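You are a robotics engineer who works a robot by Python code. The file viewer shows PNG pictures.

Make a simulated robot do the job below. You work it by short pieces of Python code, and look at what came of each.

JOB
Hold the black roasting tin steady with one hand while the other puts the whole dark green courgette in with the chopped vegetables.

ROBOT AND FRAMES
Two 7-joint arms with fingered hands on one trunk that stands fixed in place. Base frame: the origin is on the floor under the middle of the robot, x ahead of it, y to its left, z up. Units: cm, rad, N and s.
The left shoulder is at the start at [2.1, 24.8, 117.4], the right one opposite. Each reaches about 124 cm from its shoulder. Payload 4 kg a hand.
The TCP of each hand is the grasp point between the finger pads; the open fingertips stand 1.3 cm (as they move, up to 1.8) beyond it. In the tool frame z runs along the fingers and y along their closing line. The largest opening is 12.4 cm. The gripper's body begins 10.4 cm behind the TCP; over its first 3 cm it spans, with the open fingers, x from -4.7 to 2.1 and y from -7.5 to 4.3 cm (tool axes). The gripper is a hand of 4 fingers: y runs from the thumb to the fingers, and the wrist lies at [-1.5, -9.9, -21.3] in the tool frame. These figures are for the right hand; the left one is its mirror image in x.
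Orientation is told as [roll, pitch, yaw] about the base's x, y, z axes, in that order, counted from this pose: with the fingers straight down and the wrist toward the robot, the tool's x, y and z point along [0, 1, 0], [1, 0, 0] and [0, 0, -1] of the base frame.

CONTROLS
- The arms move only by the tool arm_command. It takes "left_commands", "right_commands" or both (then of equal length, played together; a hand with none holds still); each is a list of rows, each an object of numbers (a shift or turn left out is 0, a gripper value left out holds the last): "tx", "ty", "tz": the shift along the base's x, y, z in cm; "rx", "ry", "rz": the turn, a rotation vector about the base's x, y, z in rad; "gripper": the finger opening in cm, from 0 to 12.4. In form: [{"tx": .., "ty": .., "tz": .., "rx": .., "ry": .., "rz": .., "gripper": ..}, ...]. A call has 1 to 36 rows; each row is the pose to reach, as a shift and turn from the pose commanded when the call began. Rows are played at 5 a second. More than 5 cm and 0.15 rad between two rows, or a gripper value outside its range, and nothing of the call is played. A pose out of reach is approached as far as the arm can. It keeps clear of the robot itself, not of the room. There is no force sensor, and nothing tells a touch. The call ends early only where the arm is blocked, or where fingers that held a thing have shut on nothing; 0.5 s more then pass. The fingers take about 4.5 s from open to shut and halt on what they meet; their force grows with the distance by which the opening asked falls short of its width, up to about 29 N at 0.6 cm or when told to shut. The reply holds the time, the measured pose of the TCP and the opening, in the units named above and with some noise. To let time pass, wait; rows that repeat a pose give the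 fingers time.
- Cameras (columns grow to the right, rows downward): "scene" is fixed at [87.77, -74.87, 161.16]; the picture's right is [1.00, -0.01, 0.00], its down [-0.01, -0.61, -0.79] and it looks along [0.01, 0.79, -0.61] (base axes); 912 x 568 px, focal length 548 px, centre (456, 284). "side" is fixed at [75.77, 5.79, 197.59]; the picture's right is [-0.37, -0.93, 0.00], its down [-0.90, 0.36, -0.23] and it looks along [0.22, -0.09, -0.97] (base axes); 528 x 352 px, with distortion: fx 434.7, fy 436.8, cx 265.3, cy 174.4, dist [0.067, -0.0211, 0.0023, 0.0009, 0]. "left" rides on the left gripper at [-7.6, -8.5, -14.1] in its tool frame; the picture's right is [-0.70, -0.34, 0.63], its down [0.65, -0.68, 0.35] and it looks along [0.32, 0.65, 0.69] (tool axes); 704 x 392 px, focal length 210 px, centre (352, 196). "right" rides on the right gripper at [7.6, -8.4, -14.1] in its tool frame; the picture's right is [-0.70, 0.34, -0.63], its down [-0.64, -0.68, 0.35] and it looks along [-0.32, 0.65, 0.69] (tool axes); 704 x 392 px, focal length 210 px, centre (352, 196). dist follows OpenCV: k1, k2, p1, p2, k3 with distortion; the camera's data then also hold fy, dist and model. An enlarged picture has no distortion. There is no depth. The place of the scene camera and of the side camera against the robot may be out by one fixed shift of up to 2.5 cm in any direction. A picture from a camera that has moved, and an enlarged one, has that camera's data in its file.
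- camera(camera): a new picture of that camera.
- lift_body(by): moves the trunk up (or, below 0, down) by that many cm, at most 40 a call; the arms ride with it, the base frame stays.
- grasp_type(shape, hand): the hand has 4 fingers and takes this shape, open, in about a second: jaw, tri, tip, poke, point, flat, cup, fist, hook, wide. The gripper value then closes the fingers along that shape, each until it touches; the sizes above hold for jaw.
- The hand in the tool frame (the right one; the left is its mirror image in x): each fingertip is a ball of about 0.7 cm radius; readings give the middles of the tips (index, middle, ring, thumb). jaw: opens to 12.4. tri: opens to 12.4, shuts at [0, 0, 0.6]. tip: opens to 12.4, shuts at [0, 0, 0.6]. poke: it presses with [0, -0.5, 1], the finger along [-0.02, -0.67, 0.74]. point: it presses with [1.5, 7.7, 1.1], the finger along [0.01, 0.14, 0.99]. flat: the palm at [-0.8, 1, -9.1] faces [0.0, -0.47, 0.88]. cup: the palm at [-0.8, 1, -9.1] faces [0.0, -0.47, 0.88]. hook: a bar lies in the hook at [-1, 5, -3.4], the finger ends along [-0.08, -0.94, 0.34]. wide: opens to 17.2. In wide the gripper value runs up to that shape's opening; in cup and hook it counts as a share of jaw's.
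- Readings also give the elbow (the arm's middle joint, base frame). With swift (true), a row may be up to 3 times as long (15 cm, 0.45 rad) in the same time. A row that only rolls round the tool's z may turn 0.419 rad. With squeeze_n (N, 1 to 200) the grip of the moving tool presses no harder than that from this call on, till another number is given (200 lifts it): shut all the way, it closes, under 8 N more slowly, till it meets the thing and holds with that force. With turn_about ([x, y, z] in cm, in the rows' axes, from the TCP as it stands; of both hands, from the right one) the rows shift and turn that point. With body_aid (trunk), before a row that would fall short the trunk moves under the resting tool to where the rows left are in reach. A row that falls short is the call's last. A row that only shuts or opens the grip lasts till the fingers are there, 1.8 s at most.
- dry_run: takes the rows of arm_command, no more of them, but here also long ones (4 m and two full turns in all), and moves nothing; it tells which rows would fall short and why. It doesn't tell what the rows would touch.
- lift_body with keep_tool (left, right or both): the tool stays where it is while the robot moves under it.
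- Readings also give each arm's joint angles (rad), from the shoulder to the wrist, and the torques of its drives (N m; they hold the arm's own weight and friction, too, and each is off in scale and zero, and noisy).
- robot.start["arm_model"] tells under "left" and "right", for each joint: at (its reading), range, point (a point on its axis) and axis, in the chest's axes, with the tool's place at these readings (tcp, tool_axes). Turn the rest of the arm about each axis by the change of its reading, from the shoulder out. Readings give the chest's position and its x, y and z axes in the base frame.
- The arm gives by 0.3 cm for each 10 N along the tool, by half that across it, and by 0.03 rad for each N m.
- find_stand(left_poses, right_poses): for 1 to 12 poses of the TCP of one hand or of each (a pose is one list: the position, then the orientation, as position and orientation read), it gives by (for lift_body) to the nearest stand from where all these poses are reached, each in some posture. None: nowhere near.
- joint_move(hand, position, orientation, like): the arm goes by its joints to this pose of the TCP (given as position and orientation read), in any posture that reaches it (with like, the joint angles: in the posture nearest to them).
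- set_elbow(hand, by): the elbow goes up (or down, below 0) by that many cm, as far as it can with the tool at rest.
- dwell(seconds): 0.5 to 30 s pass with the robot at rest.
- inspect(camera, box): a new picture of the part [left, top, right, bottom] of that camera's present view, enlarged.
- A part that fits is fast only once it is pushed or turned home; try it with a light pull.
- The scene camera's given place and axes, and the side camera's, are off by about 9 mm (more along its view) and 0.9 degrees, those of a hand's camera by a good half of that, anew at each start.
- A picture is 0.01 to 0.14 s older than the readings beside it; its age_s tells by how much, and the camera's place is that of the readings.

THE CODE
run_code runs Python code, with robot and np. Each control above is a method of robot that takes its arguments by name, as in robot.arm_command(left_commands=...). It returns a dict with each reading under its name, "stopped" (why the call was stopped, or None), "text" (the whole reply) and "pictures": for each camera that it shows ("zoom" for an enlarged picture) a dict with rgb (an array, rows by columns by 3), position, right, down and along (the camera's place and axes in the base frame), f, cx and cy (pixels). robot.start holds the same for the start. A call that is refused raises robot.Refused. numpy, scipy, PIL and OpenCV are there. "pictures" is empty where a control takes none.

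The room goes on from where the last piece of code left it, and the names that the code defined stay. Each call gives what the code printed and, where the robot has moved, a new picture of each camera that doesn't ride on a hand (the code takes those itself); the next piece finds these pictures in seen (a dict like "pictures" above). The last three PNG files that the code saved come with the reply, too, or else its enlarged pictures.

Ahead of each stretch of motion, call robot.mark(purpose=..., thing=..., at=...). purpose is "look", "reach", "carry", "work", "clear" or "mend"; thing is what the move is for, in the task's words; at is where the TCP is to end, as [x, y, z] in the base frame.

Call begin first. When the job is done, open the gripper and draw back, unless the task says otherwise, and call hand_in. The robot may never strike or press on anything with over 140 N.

Request:
begin()

```text
The code runs in /workdir/runs/start0.
t: 0.0
left_position: [82.44, 29.85, 131.56]
left_orientation: [0.001, 0.0, 0.0]
left_gripper_width: 12.37
left_shape: jaw
left_fingertips: [[-0.8, 6.94, 0.46], [0.96, 6.9, 0.52], [2.62, 7.03, -0.03], [-0.03, -6.88, 0.05]]
left_joint angles: [1.574, 0.593, -0.686, 1.485, 0.935, -1.892, 0.525]
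left_joint torques: [34.4, 0.34, 12.03, 5.49, -0.14, 1.2, -0.06]
left_elbow: [46.72, 52.0, 117.72]
right_position: [67.89, -18.77, 127.98]
right_orientation: [0.001, 0.001, 0.0]
right_gripper_width: 12.36
right_shape: jaw
right_fingertips: [[0.75, 6.81, 0.52], [-0.85, 6.92, 0.57], [-2.64, 7.02, -0.02], [0.04, -6.86, 0.16]]
right_joint angles: [1.991, 0.817, -1.361, 1.901, -1.752, 1.634, -2.084]
right_joint torques: [35.28, -6.05, 14.19, -3.48, -0.92, -0.35, 0.02]
right_elbow: [37.57, -60.39, 131.81]
trunk travel left (down, up): [-33.2, 14.6]
chest position: [-1.27, -0.02, 117.4]
chest axes: [[0.9983, -0.0002, -0.0581], [0.0002, 1.0, 0.0001], [0.0581, -0.0001, 0.9983]]
at 0 s; pictures: scene, side
```

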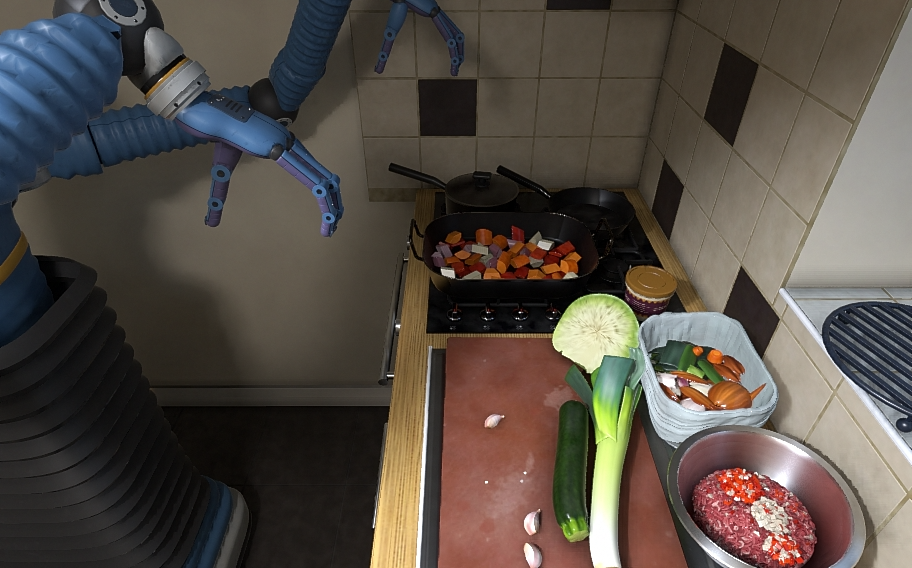

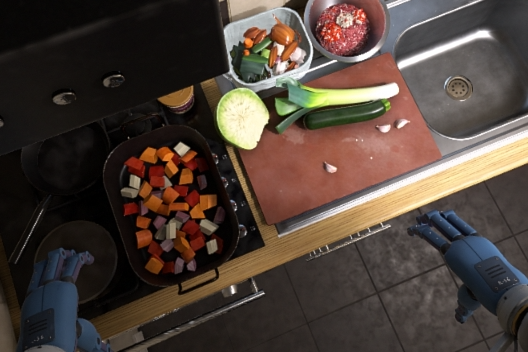

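```python
from PIL import Image
import json
print(robot.start.keys())
print(json.dumps(robot.start['arm_model'],default=lambda o:np.asarray(o).tolist()))
for k,p in robot.start['pictures'].items():
    print(k,{a:b for a,b in p.items() if a!='rgb'})
P={}
def snap(cam,name,box=None):
    r=robot.camera(camera=cam) if box is None else robot.inspect(camera=cam,box=box)
    p=list(r['pictures'].values())[0]
    P[name]=p
    Image.fromarray(np.asarray(p['rgb']).astype(np.uint8)).save(name+'.png')
    return p
p=snap('scene','sc_tin',[380,150,680,350]);print({a:b for a,b in p.items() if a!='rgb'},p['rgb'].shape)
p=snap('scene','sc_cou',[440,330,720,568]);print({a:b for a,b in p.items() if a!='rgb'},p['rgb'].shape)
p=snap('side','si_cou',[250,50,430,180]);print({a:b for a,b in p.items() if a!='rgb'},p['rgb'].shape)
```

```text
dict_keys(['stopped', 'text', 't', 'left_position', 'left_orientation', 'left_gripper_width', 'left_shape', 'left_fingertips', 'left_joint angles', 'left_joint torques', 'left_elbow', 'right_position', 'right_orientation', 'right_gripper_width', 'right_shape', 'right_fingertips', 'right_joint angles', 'right_joint torques', 'right_elbow', 'trunk travel left (down, up)', 'chest position', 'chest axes', 'pictures', 'arm_model'])
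{"left": {"at": [1.57359, 0.59376, -0.68661, 1.48528, 0.93532, -1.89246, 0.525], "range": [[-1.15192, 2.96706], [-0.40143, 2.56563], [-2.56563, 2.56563], [0.03491, 2.51327], [-2.86234, 2.86234], [-2.00713, 2.00713], [-3.00197, 3.00197]], "point": [[3.34, 16.28, 0.18], [3.34, 24.82, 0.18], [16.27, 33.54, 0.28], [47.72, 51.99, 3.37], [57.04, 46.88, 15.05], [70.67, 31.36, 40.32], [74.25, 31.36, 36.14]], "axis": [[0.0, -1.0, 0.0001], [-0.0084, 0.0001, 1.0], [-0.8288, -0.5594, -0.0069], [0.438, -0.6411, -0.6302], [-0.4177, 0.4756, -0.7742], [-0.3808, -0.8653, -0.3261], [-0.6506, 0.0001, 0.7594]], "slides": [false, false, false, false, false, false, false], "tcp": [81.9, 29.86, 19.66], "tool_axes": [[0.0002, 1.0, 0.0001], [0.998, -0.0002, 0.0626], [0.0626, 0.0, -0.998]]}, "right": {"at": [1.99125, 0.81647, -1.36048, 1.90031, -1.75249, 1.63433, -2.08375], "range": [[-1.15192, 2.96706], [-0.40143, 2.56563], [-2.56563, 2.56563], [0.03491, 2.51327], [-2.86234, 2.86234], [-2.00713, 2.00713], [-3.00197, 3.00197]], "point": [[3.34, -16.27, 0.18], [3.34, -24.8, 0.18], [13.07, -36.16, 4.59], [37.83, -60.24, 16.67], [45.73, -48.61, 23.85], [56.52, -20.23, 35.82], [60.1, -20.23, 31.65]], "axis": [[0.0, -1.0, 0.0001], [0.4131, -0.0001, -0.9107], [0.6236, -0.7287, 0.283], [-0.5426, -0.1429, 0.8278], [0.3307, 0.8695, 0.3668], [-0.6615, 0.4908, -0.5671], [0.6507, -0.0003, -0.7593]], "slides": [false, false, false, false, false, false, false], "tcp": [67.75, -18.74, 15.17], "tool_axes": [[0.0002, 1.0, -0.0002], [0.998, -0.0002, 0.0628], [0.0628, -0.0002, -0.998]]}}
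scene {'position': array([ 87.77, -74.87, 161.16]), 'right': array([ 0.9999, -0.0126,  0.    ]), 'down': array([-0.0077, -0.6106, -0.7919]), 'along': array([ 0.01  ,  0.7919, -0.6106]), 'f': 547.8, 'cx': 456.0, 'cy': 284.0, 'age_s': 0.11}
right {'position': array([ 59.64, -11.38, 142.32]), 'right': array([ 0.3379, -0.6953,  0.6343]), 'down': array([-0.682 , -0.6454, -0.3441]), 'along': array([ 0.6486, -0.3164, -0.6923]), 'f': 210.5, 'cx': 352.0, 'cy': 196.0, 'age_s': 0.039}
left {'position': array([ 73.91,  22.18, 145.73]), 'right': array([-0.34  , -0.6958, -0.6327]), 'down': array([-0.6808,  0.6463, -0.3449]), 'along': array([ 0.6488,  0.3135, -0.6934]), 'f': 210.5, 'cx': 352.0, 'cy': 196.0, 'age_s': 0.043}
side {'position': array([ 75.77,   5.79, 197.59]), 'right': array([-0.3724, -0.9281,  0.    ]), 'down': array([-0.9026,  0.3622, -0.2327]), 'along': array([ 0.216 , -0.0867, -0.9725]), 'f': 434.7, 'cx': 265.3, 'cy': 174.4, 'fy': 436.8, 'dist': array([ 0.067 , -0.0211,  0.0023,  0.0009,  0.    ]), 'model': 'radial', 'age_s': 0.118}
{'position': array([ 87.77, -74.87, 161.16]), 'right': array([ 0.9999, -0.0126,  0.    ]), 'down': array([-0.0077, -0.6106, -0.7919]), 'along': array([ 0.01  ,  0.7919, -0.6106]), 'f': 1555.8, 'cx': 245.8, 'cy': 380.6, 'age_s': 0.11} (568, 912, 3)
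{'position': array([ 87.77, -74.87, 161.16]), 'right': array([ 0.9999, -0.0126,  0.    ]), 'down': array([-0.0077, -0.6106, -0.7919]), 'along': array([ 0.01  ,  0.7919, -0.6106]), 'f': 1307.4, 'cx': 160.1, 'cy': -109.8, 'age_s': 0.11} (568, 912, 3)
{'position': array([ 75.77,   5.79, 197.59]), 'right': array([-0.3724, -0.9281,  0.    ]), 'down': array([-0.9026,  0.3622, -0.2327]), 'along': array([ 0.216 , -0.0867, -0.9725]), 'f': 1193.8, 'cx': 61.1, 'cy': 338.7, 'age_s': 0.118} (354, 528, 3)
at 0 s; pictures: sc_tin.png, sc_cou.png, si_cou.png
```

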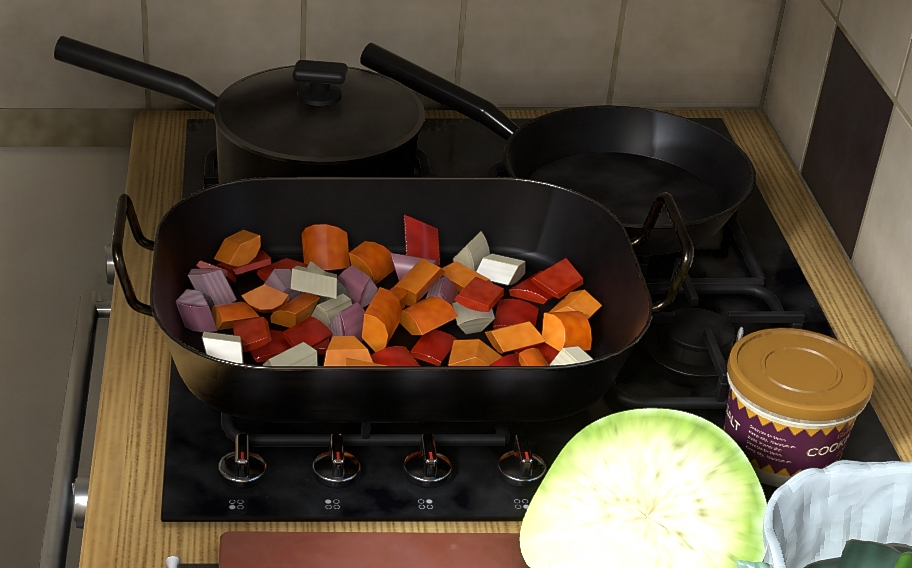

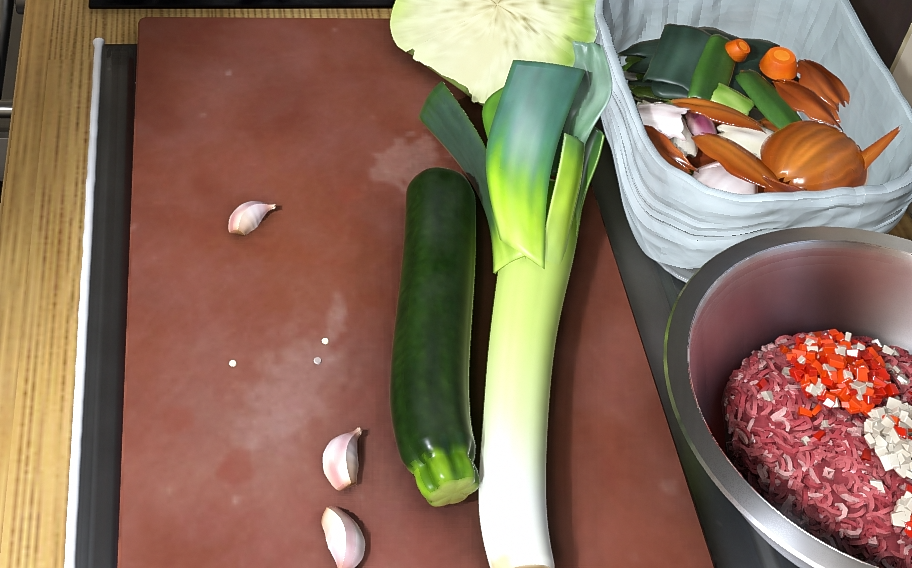

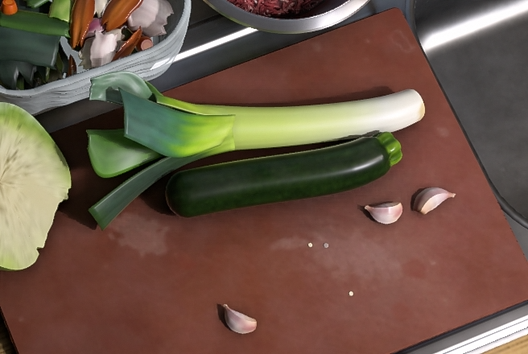

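```python
p=snap('side','si_tin',[60,110,300,310]);print({a:b for a,b in p.items() if a!='rgb'},p['rgb'].shape)
p=snap('left','L0');p=snap('right','R0')
def up(name,s=2,g=1.0,box=None,out=None):
    a=np.asarray(P[name]['rgb']).astype(float)/255
    if box: a=a[box[1]:box[3],box[0]:box[2]]
    im=Image.fromarray((255*a**g).astype(np.uint8))
    im=im.resize((int(im.width*s),int(im.height*s)),Image.LANCZOS); im.save((out or name)+'.png')
up('si_tin',2,0.6);up('L0',2,0.7);up('R0',2,0.7)
```

```text
{'position': array([ 75.77,   5.79, 197.59]), 'right': array([-0.3724, -0.9281,  0.    ]), 'down': array([-0.9026,  0.3622, -0.2327]), 'along': array([ 0.216 , -0.0867, -0.9725]), 'f': 778.6, 'cx': 414.4, 'cy': 114.5, 'age_s': 0.118} (354, 528, 3)
at 0 s; pictures: si_tin.png, L0.png, R0.png
```

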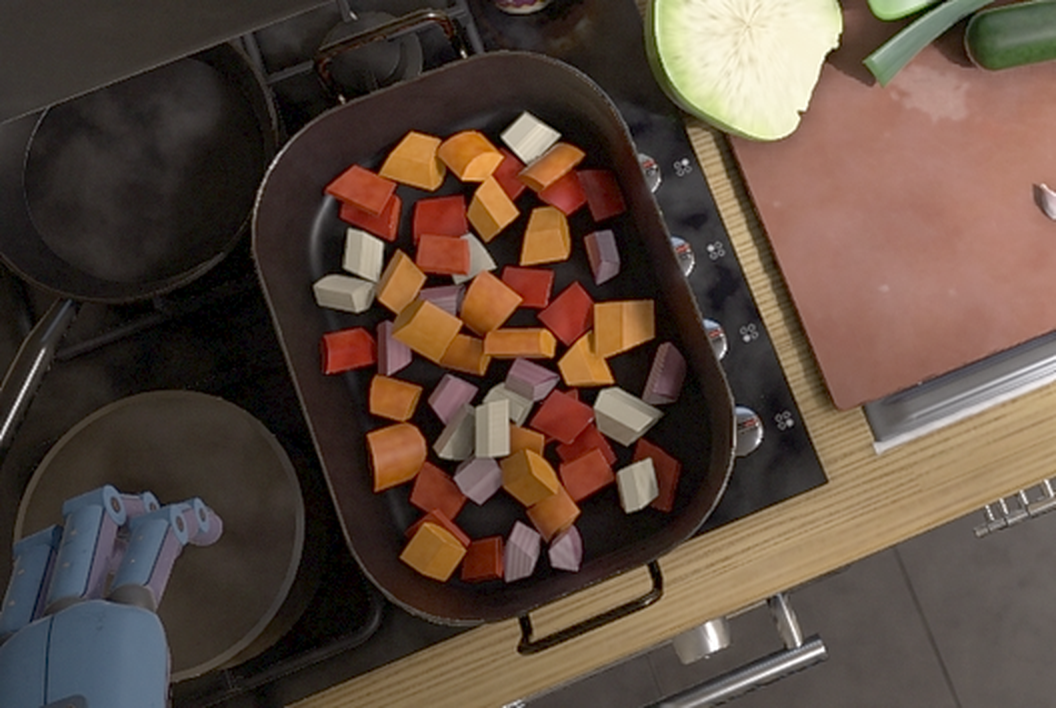

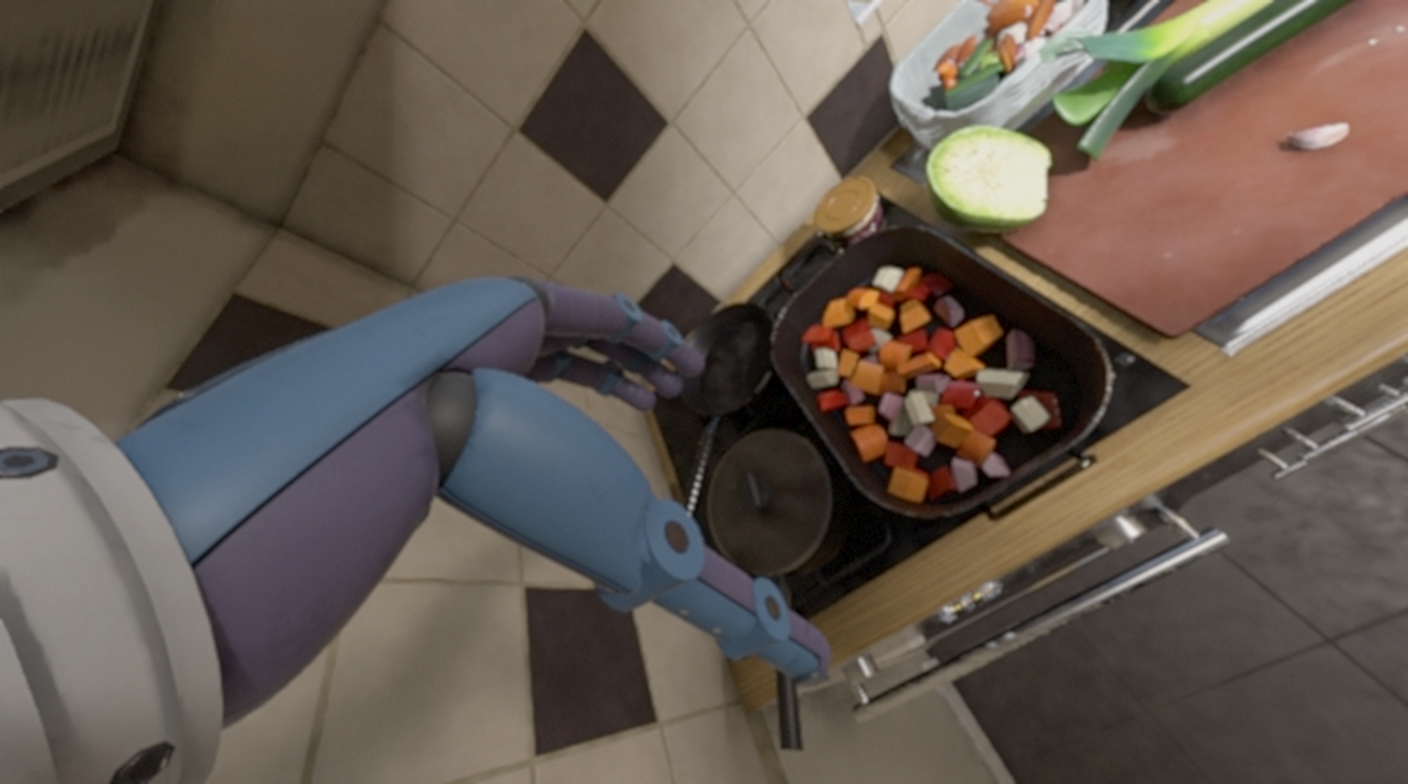

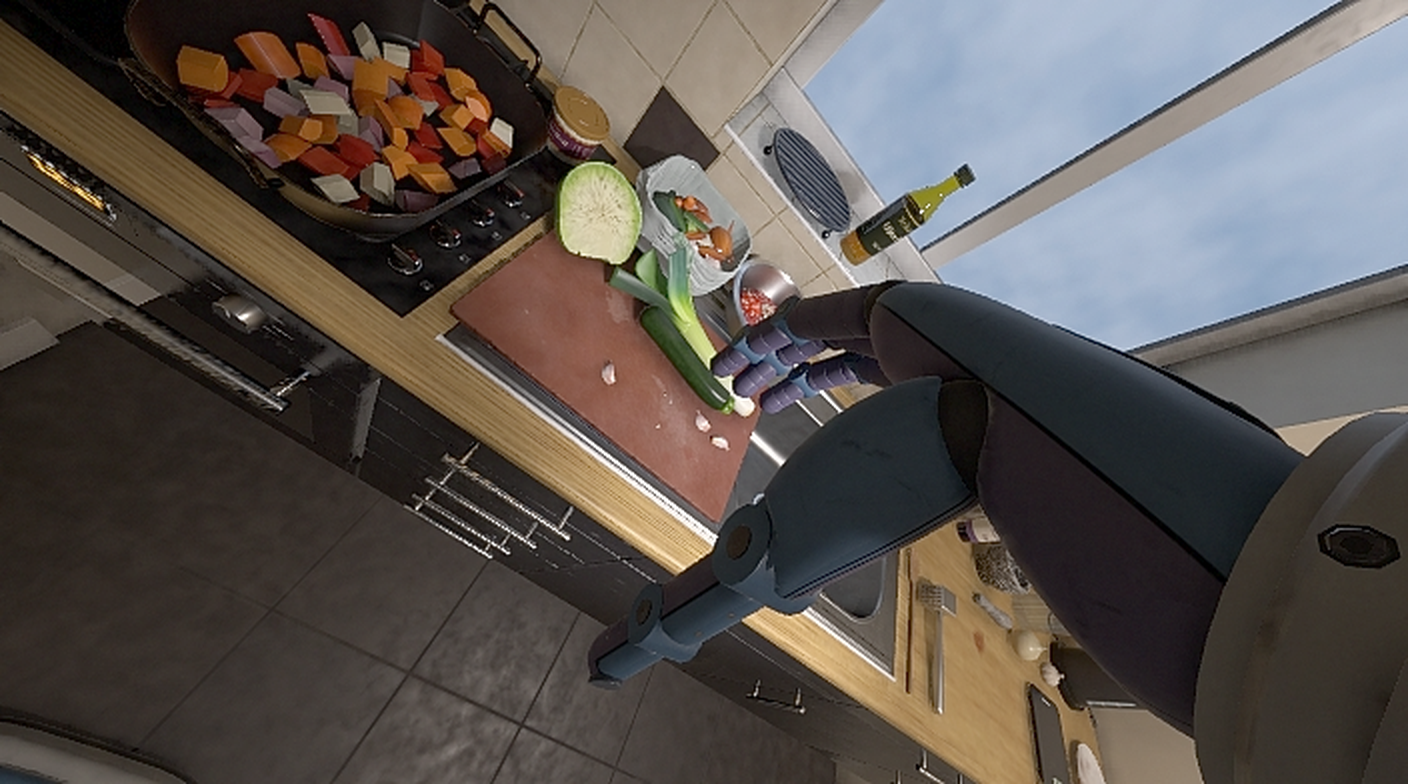

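```python
import cv2
def ray(p,u,v):
    if isinstance(p,str): p=P[p]
    if 'dist' in p and p['dist'] is not None:
        K=np.array([[p['f'],0,p['cx']],[0,p.get('fy',p['f']),p['cy']],[0,0,1]])
        x,y=cv2.undistortPoints(np.array([[[u,v]]],float),K,np.array(p['dist']))[0,0]
    else:
        x,y=(u-p['cx'])/p['f'],(v-p['cy'])/p['f']
    d=np.array(p['along'])+x*np.array(p['right'])+y*np.array(p['down'])
    return np.array(p['position'],float),d/np.linalg.norm(d)
def tri(obs):
    A=np.zeros((3,3));b=np.zeros(3);R=[ray(*o) for o in obs]
    for o,d in R:
        M=np.eye(3)-np.outer(d,d);A+=M;b+=M@o
    X=np.linalg.solve(A,b)
    return X.round(2),[round(float(np.linalg.norm(np.cross(X-o,d))),2) for o,d in R]
def atz(p,u,v,z):
    o,d=ray(p,u,v);return (o+d*(z-o[2])/d[2]).round(2)
def proj(p,X):
    if isinstance(p,str): p=P[p]
    q=np.asarray(X,float)-p['position'];z=q@p['along']
    return np.stack([p['cx']+p['f']*(q@p['right'])/z,p['cy']+p['f']*(q@p['down'])/z],-1)
for n,c,b in [('R_board','right',[200,100,420,270]),('L_board','left',[480,0,704,210]),('L_tin','left',[380,100,600,300])]:
    p=snap(c,n,b);print(p['rgb'].shape,p['f']);up(n,2,0.75)
```

```text
(392, 704, 3) 485.5
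(392, 704, 3) 393.0
(392, 704, 3) 412.7
at 0 s; pictures: R_board.png, L_board.png, L_tin.png
```

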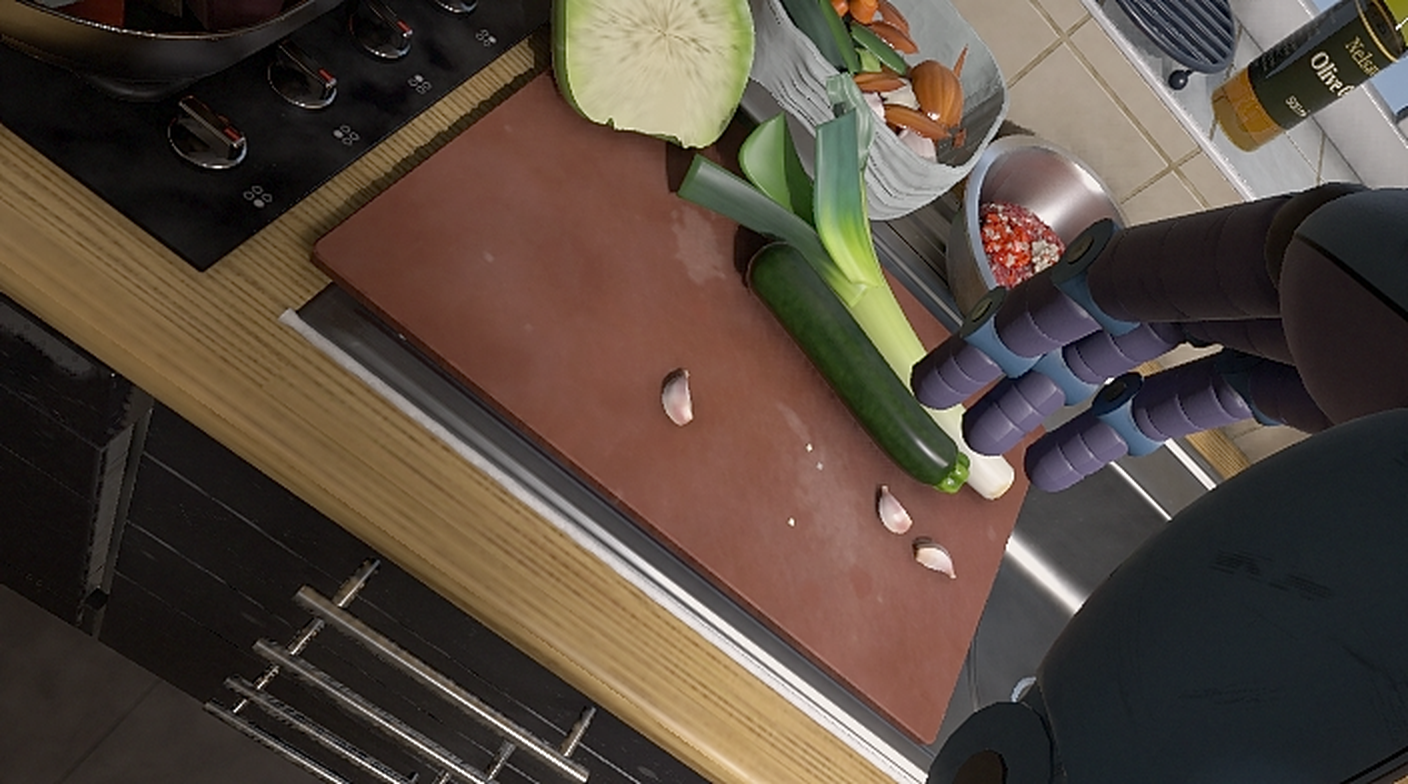

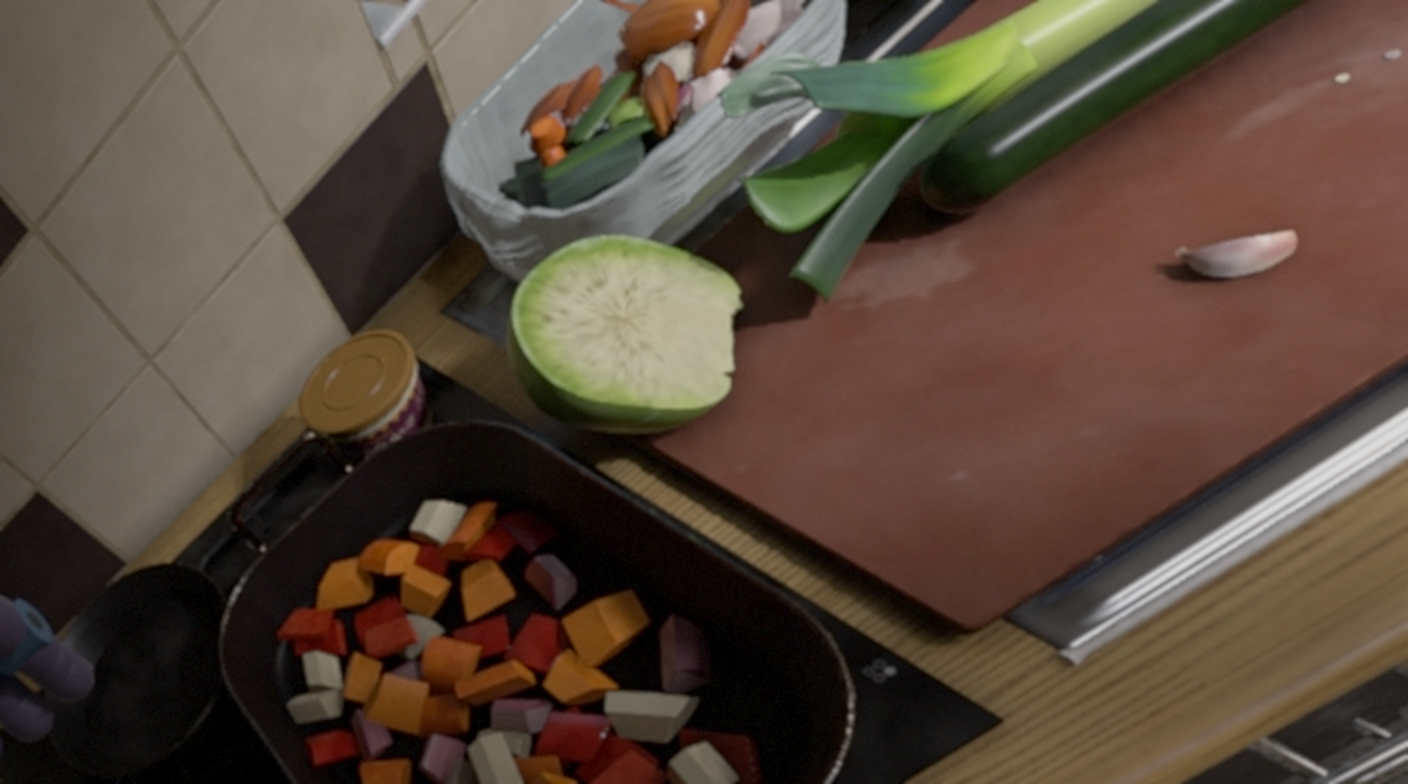

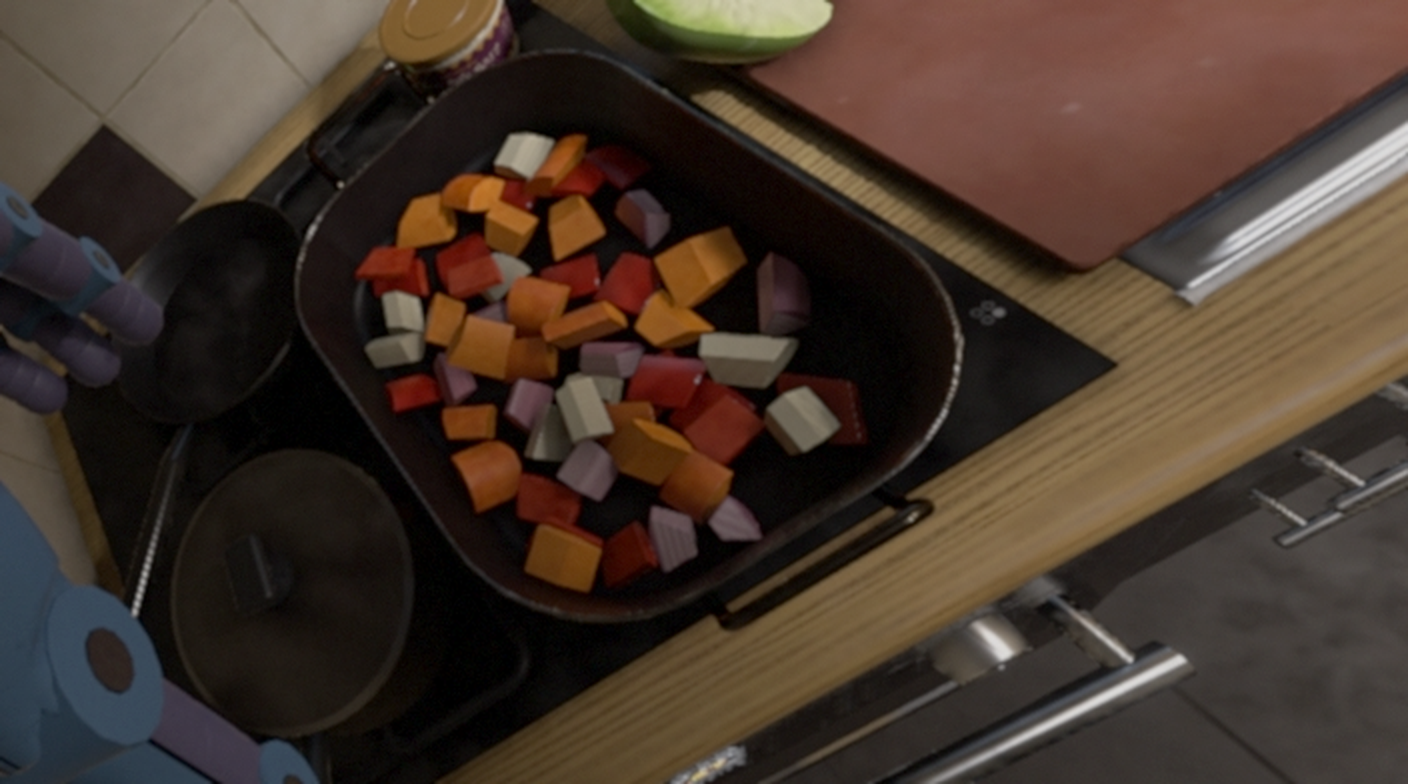

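```python
from scipy.spatial.transform import Rotation as Rot
from PIL import ImageDraw
R0m=np.array([[0,1,0],[1,0,0],[0,0,-1]],float).T
def toolR(o): return Rot.from_euler('xyz',o).as_matrix()@R0m
def tips(r,h): return np.array(r[h+'_position'])+np.array(r[h+'_fingertips'])@toolR(r[h+'_orientation']).T
S=robot.start
print(tips(S,'left'),tips(S,'right'))
def draw(name,pts,s=2,g=0.7,out=None,lines=None):
    a=np.asarray(P[name]['rgb']).astype(float)/255
    im=Image.fromarray((255*a**g).astype(np.uint8));im=im.resize((int(im.width*s),int(im.height*s)),Image.LANCZOS)
    d=ImageDraw.Draw(im)
    for X in pts:
        u,v=proj(name,X)*s;d.ellipse([u-3,v-3,u+3,v+3],outline=(255,255,0))
    for L in lines or []:
        d.line([tuple(q) for q in proj(name,np.array(L))*s],fill=(0,255,255))
    im.save((out or name)+'.png')
snap('scene','sc_hands',[170,0,500,250]);snap('side','si_rh',[390,190,528,340]);snap('side','si_lh',[0,220,140,352])
T=np.r_[tips(S,'left'),tips(S,'right')]
draw('sc_hands',T,1.5);draw('si_rh',T);draw('si_lh',T)
print(proj('L0',tips(S,'left'))*2,proj('R0',tips(S,'right'))*2)
```

```text
[[ 89.38        29.0504604  131.09920023]
 [ 89.34        30.81051952 131.04096026]
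 [ 89.47        32.46996869 131.59261998]
 [ 75.56        29.82005001 131.50997003]] [[ 74.69947735 -18.01948038 127.45394052]
 [ 74.80942569 -19.61942958 127.40223057]
 [ 74.91001385 -21.41001868 127.99033998]
 [ 61.02984347 -18.72984002 127.82690016]]
[[689.23473726 372.29497326]
 [668.0148623  394.56273552]
 [640.17954133 408.98887931]
 [802.5714533  667.45501232]] [[709.23372833 375.47102618]
 [729.73839588 393.94817752]
 [759.72876047 410.12394861]
 [589.29302335 670.83941684]]
at 0 s; pictures: sc_hands.png, si_rh.png, si_lh.png
```

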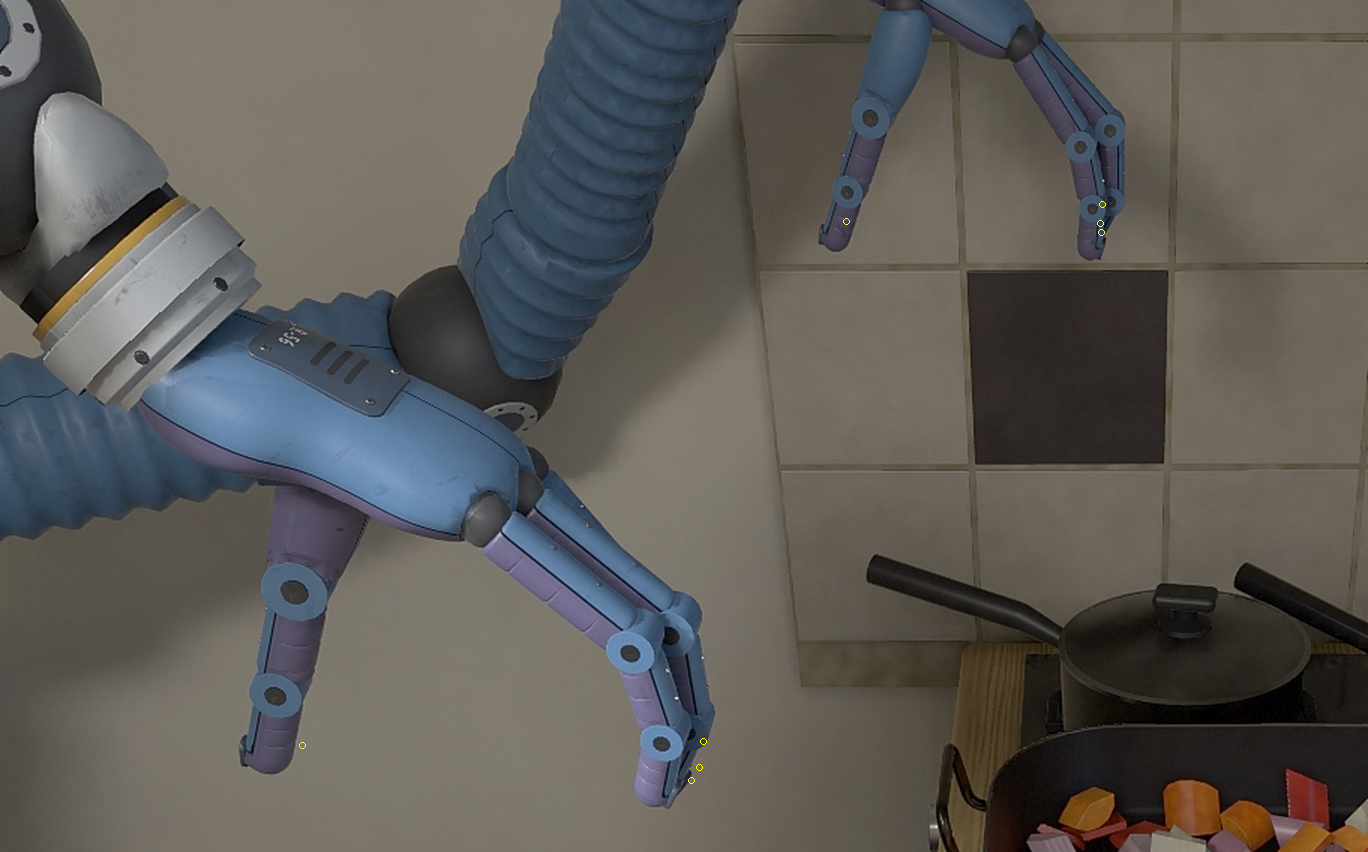

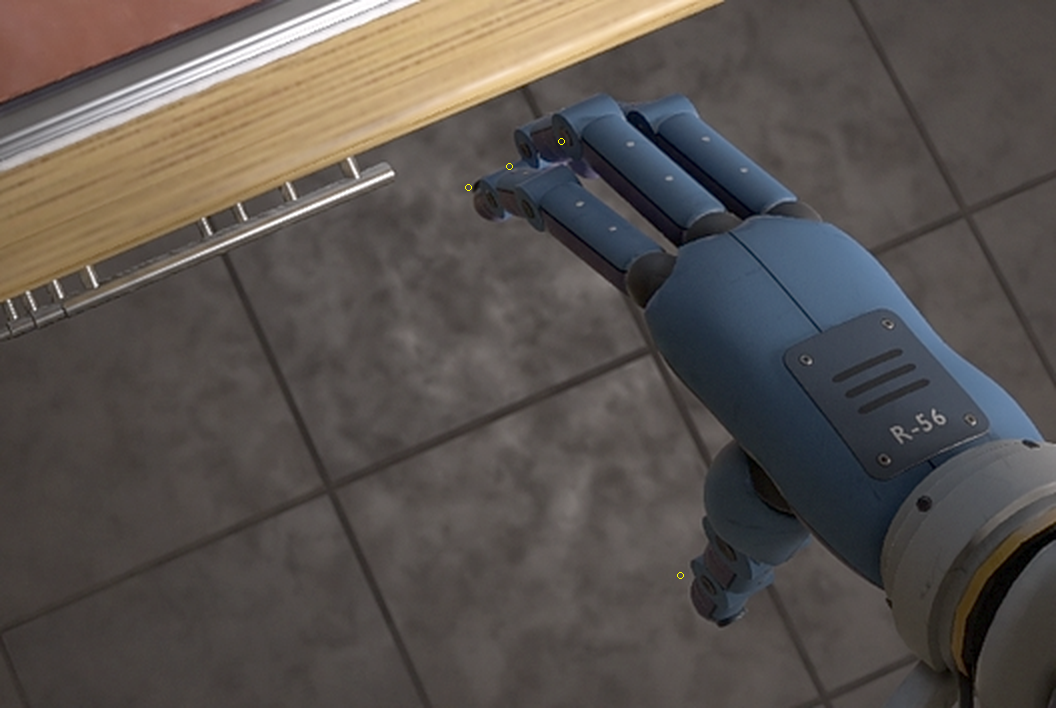

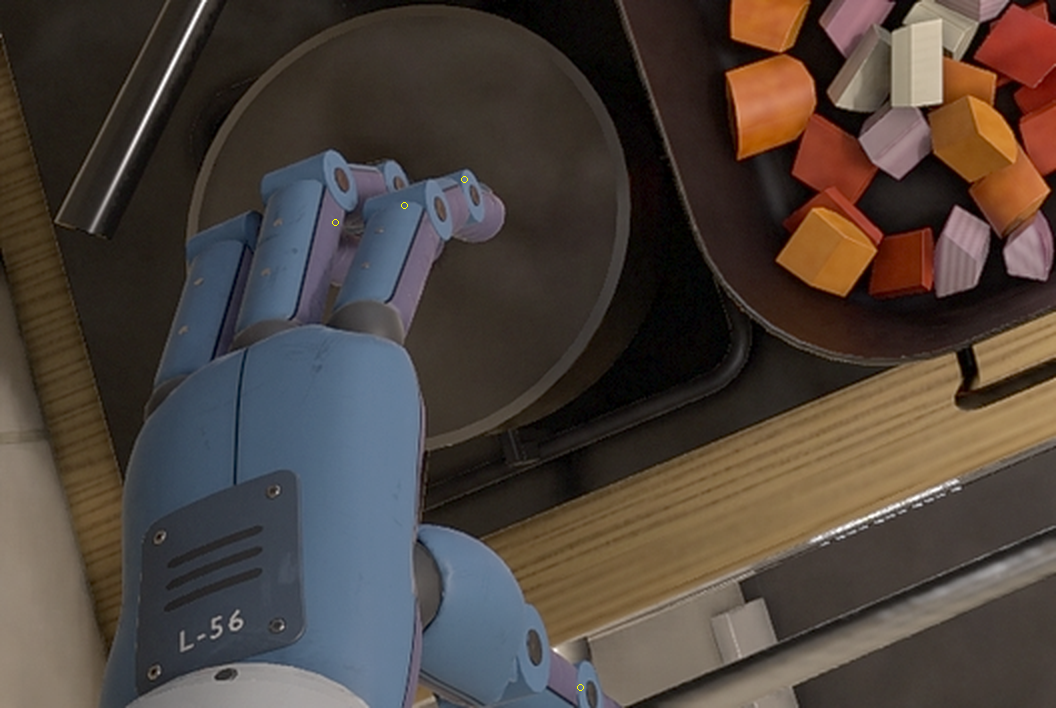

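```python
snap('left','L_tips',[290,150,450,360]);snap('right','R_tips',[270,150,430,360])
draw('L_tips',tips(S,'left'));draw('R_tips',tips(S,'right'))
snap('right','R_tin',[30,0,310,160]);up('R_tin',2,0.55)
```

```text
at 0 s; pictures: L_tips.png, R_tips.png, R_tin.png
```

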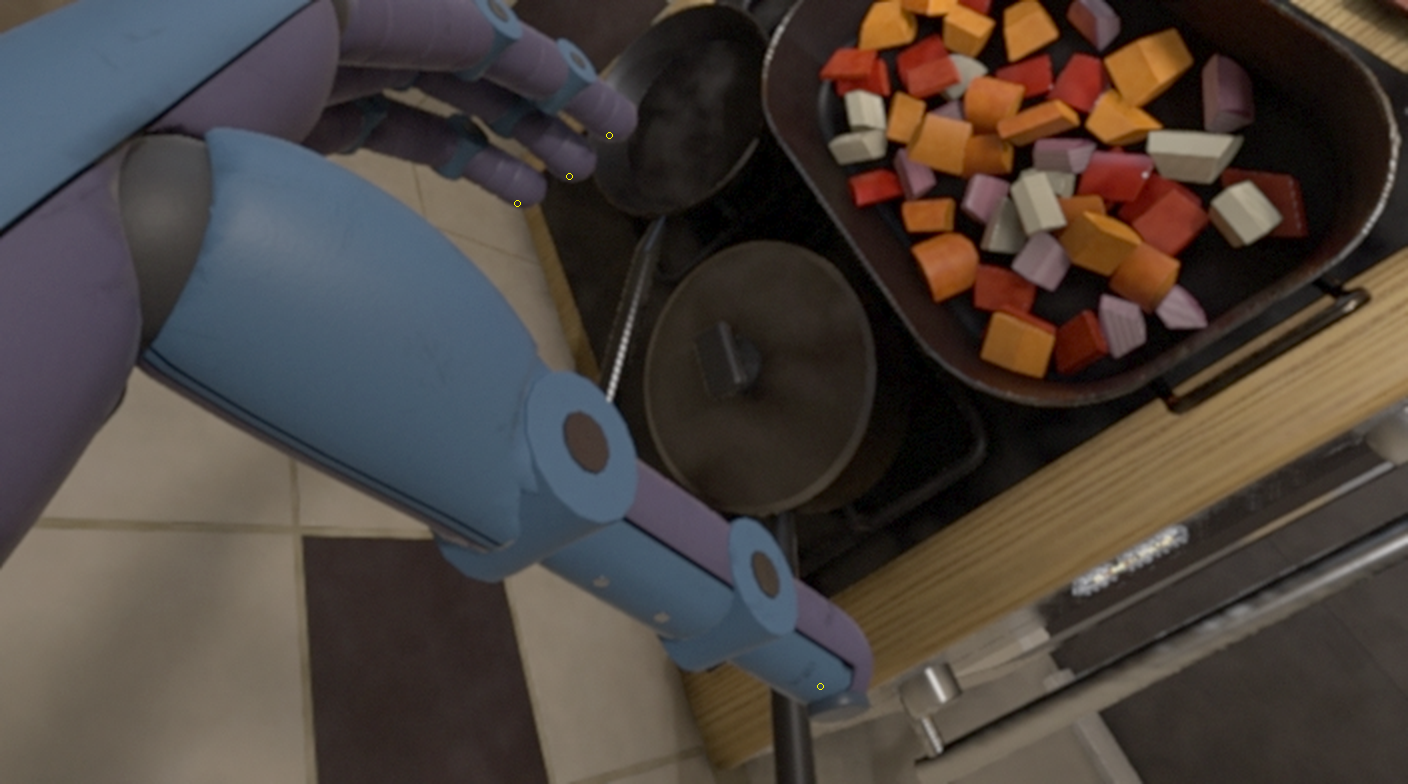

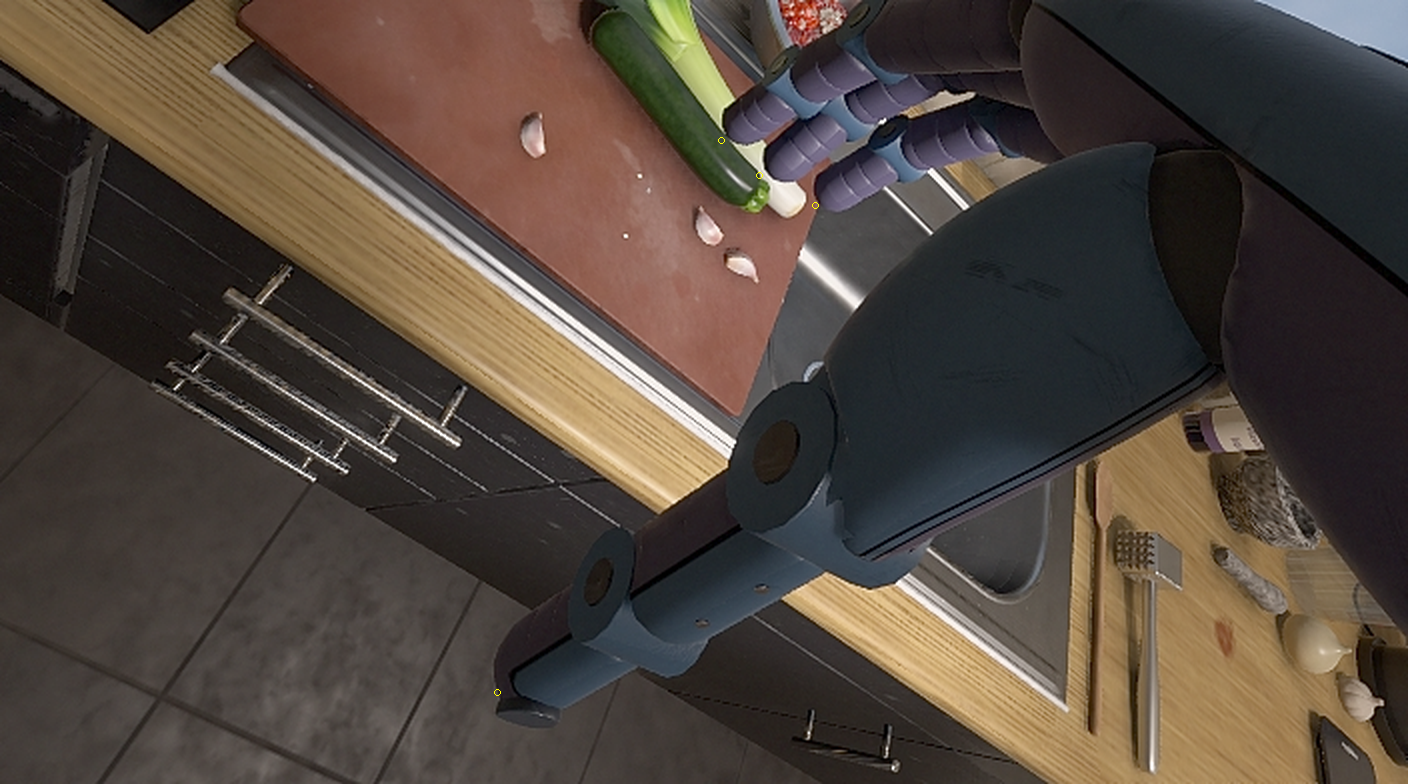

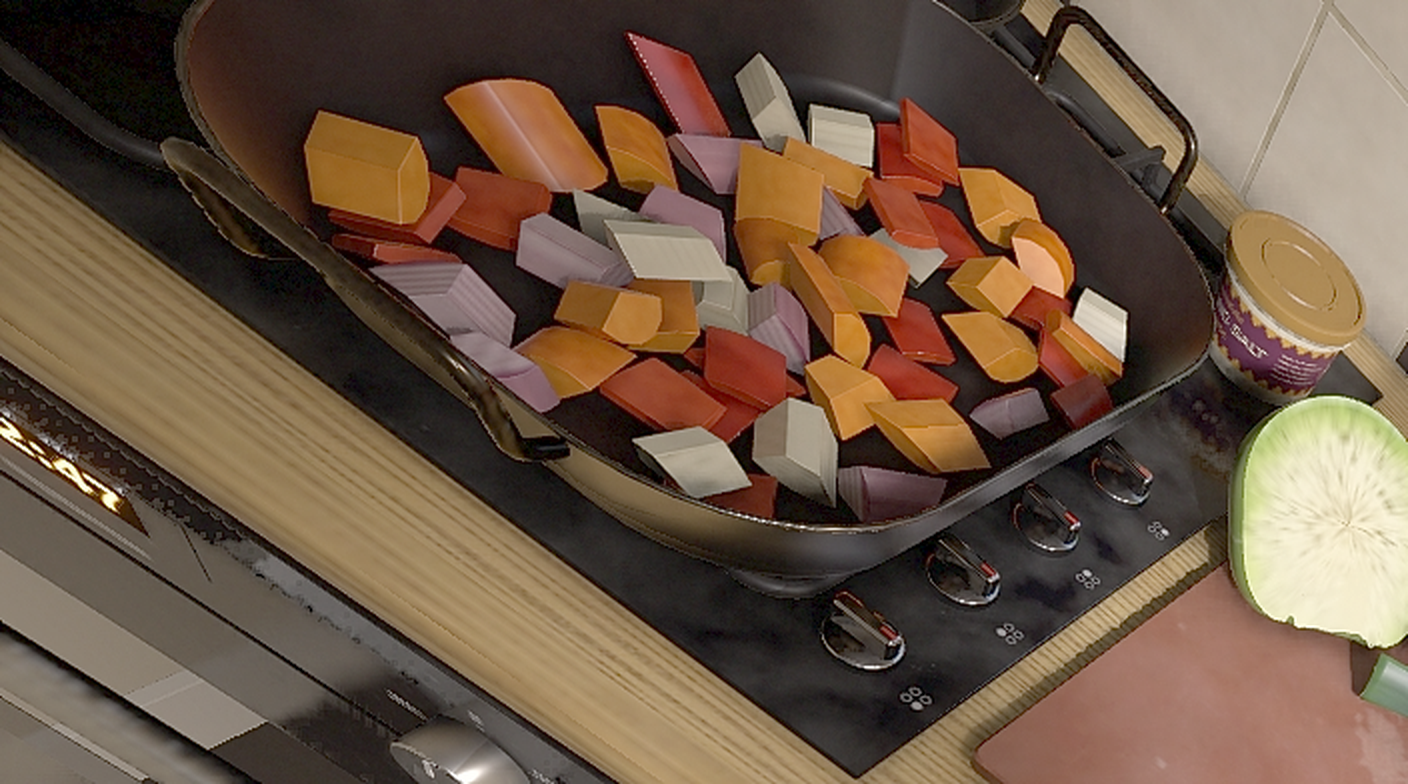

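```python
from scipy.optimize import least_squares
def camof(n): return {'sc':'scene','si':'side'}.get(n[:2]) or {'L':'left','R':'right'}[n[0]]
SC={'sc_tin':1,'sc_cou':1,'si_cou':1,'sc_hands':1.5}
def sc(n): return SC.get(n,2)
F={
'hobc':[('sc_tin',162,520),('si_tin',827,483),('R_board',201,270),('L_board',1001,720),('R_tin',856,776)],
'dA':[('sc_cou',325,341),('si_cou',310.5,245),('R_board',809,447),('L_board',1342,78)],
'dB':[('sc_cou',317,360),('si_cou',326,245),('R_board',819,466),('L_board',1392,54)],
'dC':[('sc_cou',232,363),('si_cou',351,293.5),('R_board',791,522)],
'i1':[('sc_tin',236,504),('si_tin',784,420),('R_board',257,196),('L_board',879,670)],
'i2':[('sc_tin',332,504),('si_tin',749,332),('R_board',346,134)],
'i3':[('sc_tin',426,504),('si_tin',715,250),('R_board',420,84)],
'i4':[('si_tin',682,167),('R_board',485,38)],
'cab':[('sc_tin',648,515),('si_tin',748,32),('R_board',665,35),('L_board',622,316)],
'salt':[('sc_tin',800,366),('L_board',357,380),('R_tin',1298,275)],
'sink':[('sc_cou',98,41),('si_tin',878,448),('R_board',286,317),('L_board',1072,657)],
'gar':[('sc_cou',278,206),('si_cou',221,304),('R_board',686,369),('L_board',1178,252)],
'red':[('sc_tin',404,215),('si_tin',322,374),('R_tin',627,32),('L_tin',393,412)],
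'hN1':[('sc_tin',124,198),('si_tin',526,648),('R_tin',172,152),('L_tin',729,621)],
'hN2':[('sc_tin',117,256),('si_tin',656,596),('R_tin',468,378),('L_tin',925,509)],
'hF1':[('sc_tin',666,197),('si_tin',322,60),('R_tin',1070,12),('L_tin',312,143)],
'hF2':[('sc_tin',689,252),('si_tin',440,14),('R_tin',1190,138)],
}
TL,TR=tips(S,'left'),tips(S,'right')
K=[(TR[3],'sc_hands',270,751),(TR[2],'sc_hands',654,788),(TL[3],'sc_hands',836,238),(TL[0],'sc_hands',1090,247),
(TR[0],'si_rh',494,203),(TR[3],'si_rh',713,603),(TL[0],'si_lh',479,217),
(TL[0],'L_tips',614,118),(TL[1],'L_tips',574,160),(TL[2],'L_tips',525,186),(TL[3],'L_tips',836,668),
(TR[0],'R_tips',744,122),(TR[1],'R_tips',786,160),(TR[2],'R_tips',836,190),(TR[3],'R_tips',532,672)]
CAMS=['scene','side','left','right']
RAW={}
def corr(n,x):
    p=dict(RAW[n]);i=CAMS.index(camof(n));A=np.c_[p['right'],p['down'],p['along']]
    A2=A@Rot.from_rotvec(x[6*i:6*i+3]).as_matrix()
    p['position']=np.array(p['position'])+A@x[6*i+3:6*i+6]+(x[24:27] if i<2 else 0)
    p['right'],p['down'],p['along']=A2.T
    return p
def BA():
    global XC,FX
    for n in P:
        if n not in RAW: RAW[n]=P[n]
    names=list(F)
    x0=np.r_[np.zeros(27),np.concatenate([tri([(RAW[n],u/sc(n),v/sc(n)) for n,u,v in F[k]])[0] for k in names])]
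    def res(x,verb=False):
        C={n:corr(n,x) for n in RAW};r=[]
        for j,k in enumerate(names):
            X=x[27+3*j:30+3*j];e=[]
            for n,u,v in F[k]:
                p=C[n];d=(proj(p,X)-np.array([u,v])/sc(n))*((X-p['position'])@p['along'])/p['f'];e.append(np.linalg.norm(d).round(2))
                r+=list(d/(0.3 if k[0]=='h' and k!='hobc' else 0.1))
            if verb: print(k,X.round(2),e)
        for X,n,u,v in K:
            p=C[n];d=(proj(p,X)-np.array([u,v])/sc(n))*((X-p['position'])@p['along'])/p['f'];r+=list(d/0.15)
            if verb: print(n,d.round(2),end='; ')
        for i in range(4):
            s=1 if i<2 else .6
            r+=list(x[6*i:6*i+3]/(0.012*s))+list(x[6*i+3:6*i+6]/(np.array([.7,.7,1.2])*s))
        r+=list(x[24:27]/1.3)
        return np.array(r)
    o=least_squares(res,x0,loss='soft_l1');res(o.x,True);XC=o.x[:27];print('\n',XC[:24].reshape(4,6).round(3),XC[24:].round(2))
    FX={k:o.x[27+3*j:30+3*j] for j,k in enumerate(names)}
    for n in RAW: P[n]=corr(n,XC)
BA()
def snap(cam,name,box=None):
    r=robot.camera(camera=cam) if box is None else robot.inspect(camera=cam,box=[int(b) for b in box])
    p=list(r['pictures'].values())[0]
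    RAW[name]=p;P[name]=corr(name,XC)
    return P[name]
```

```text
hobc [84.11  3.24 90.3 ] [np.float64(0.04), np.float64(0.07), np.float64(0.01), np.float64(0.03), np.float64(0.04)]
dA [ 99.63 -28.07  91.61] [np.float64(0.04), np.float64(0.06), np.float64(0.05), np.float64(0.03)]
dB [ 99.04 -29.38  91.62] [np.float64(0.06), np.float64(0.06), np.float64(0.03), np.float64(0.04)]
dC [ 93.96 -29.56  91.63] [np.float64(0.03), np.float64(0.03), np.float64(0.02)]
i1 [89.07  4.41 90.65] [np.float64(0.02), np.float64(0.01), np.float64(0.01), np.float64(0.02)]
i2 [95.58  4.39 90.71] [np.float64(0.05), np.float64(0.04), np.float64(0.03)]
i3 [101.92   4.4   90.66] [np.float64(0.02), np.float64(0.04), np.float64(0.03)]
i4 [108.42   4.42  90.66] [np.float64(0.01), np.float64(0.01)]
cab [114.37  -3.26  96.5 ] [np.float64(0.04), np.float64(0.44), np.float64(0.13), np.float64(0.27)]
salt [126.91   9.76  98.22] [np.float64(0.2), np.float64(0.24), np.float64(0.09)]
sink [84.87 -0.78 90.32] [np.float64(0.06), np.float64(0.07), np.float64(0.06), np.float64(0.04)]
gar [ 97.4  -18.24  92.16] [np.float64(0.08), np.float64(0.21), np.float64(0.09), np.float64(0.21)]
red [102.23  30.75  97.53] [np.float64(0.08), np.float64(0.12), np.float64(0.13), np.float64(0.03)]
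hN1 [ 80.95  23.58 103.21] [np.float64(0.07), np.float64(0.19), np.float64(0.19), np.float64(0.17)]
hN2 [ 80.91  15.43 103.29] [np.float64(0.13), np.float64(0.07), np.float64(0.11), np.float64(0.09)]
hF1 [119.86  23.21 103.61] [np.float64(0.23), np.float64(0.09), np.float64(0.21), np.float64(0.14)]
hF2 [119.84  15.48 103.78] [np.float64(0.12), np.float64(0.25), np.float64(0.24)]
sc_hands [-0.15  0.01]; sc_hands [-0.01  0.02]; sc_hands [-0.06 -0.17]; sc_hands [0.04 0.01]; si_rh [0.02 0.12]; si_rh [ 0.02 -0.12]; si_lh [-0.07  0.01]; L_tips [0.06 0.01]; L_tips [0.06 0.01]; L_tips [-0.03  0.05]; L_tips [-0.06 -0.08]; R_tips [-0.05  0.1 ]; R_tips [-0.17 -0.  ]; R_tips [ 0.   -0.01]; R_tips [ 0.08 -0.14]; 
 [[ 0.011 -0.008 -0.008  0.455  0.033  0.146]
 [-0.002  0.001  0.007  0.003  0.142  0.114]
 [-0.003 -0.001 -0.001 -0.174  0.39   0.092]
 [-0.006 -0.008  0.009 -0.441  0.307 -0.139]] [ 1.27  0.2  -0.46]
at 0 s; pictures: none, as the robot has not moved
```

```python
snap('side','si_c2',[290,70,400,145]);snap('scene','sc_c2',[520,385,660,555]);snap('right','R_c2',[305,125,395,220])
up('si_c2',2.5,0.65);up('sc_c2',1.5,0.65);up('R_c2',2,0.65)
```

```text
at 0 s; pictures: si_c2.png, sc_c2.png, R_c2.png
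```

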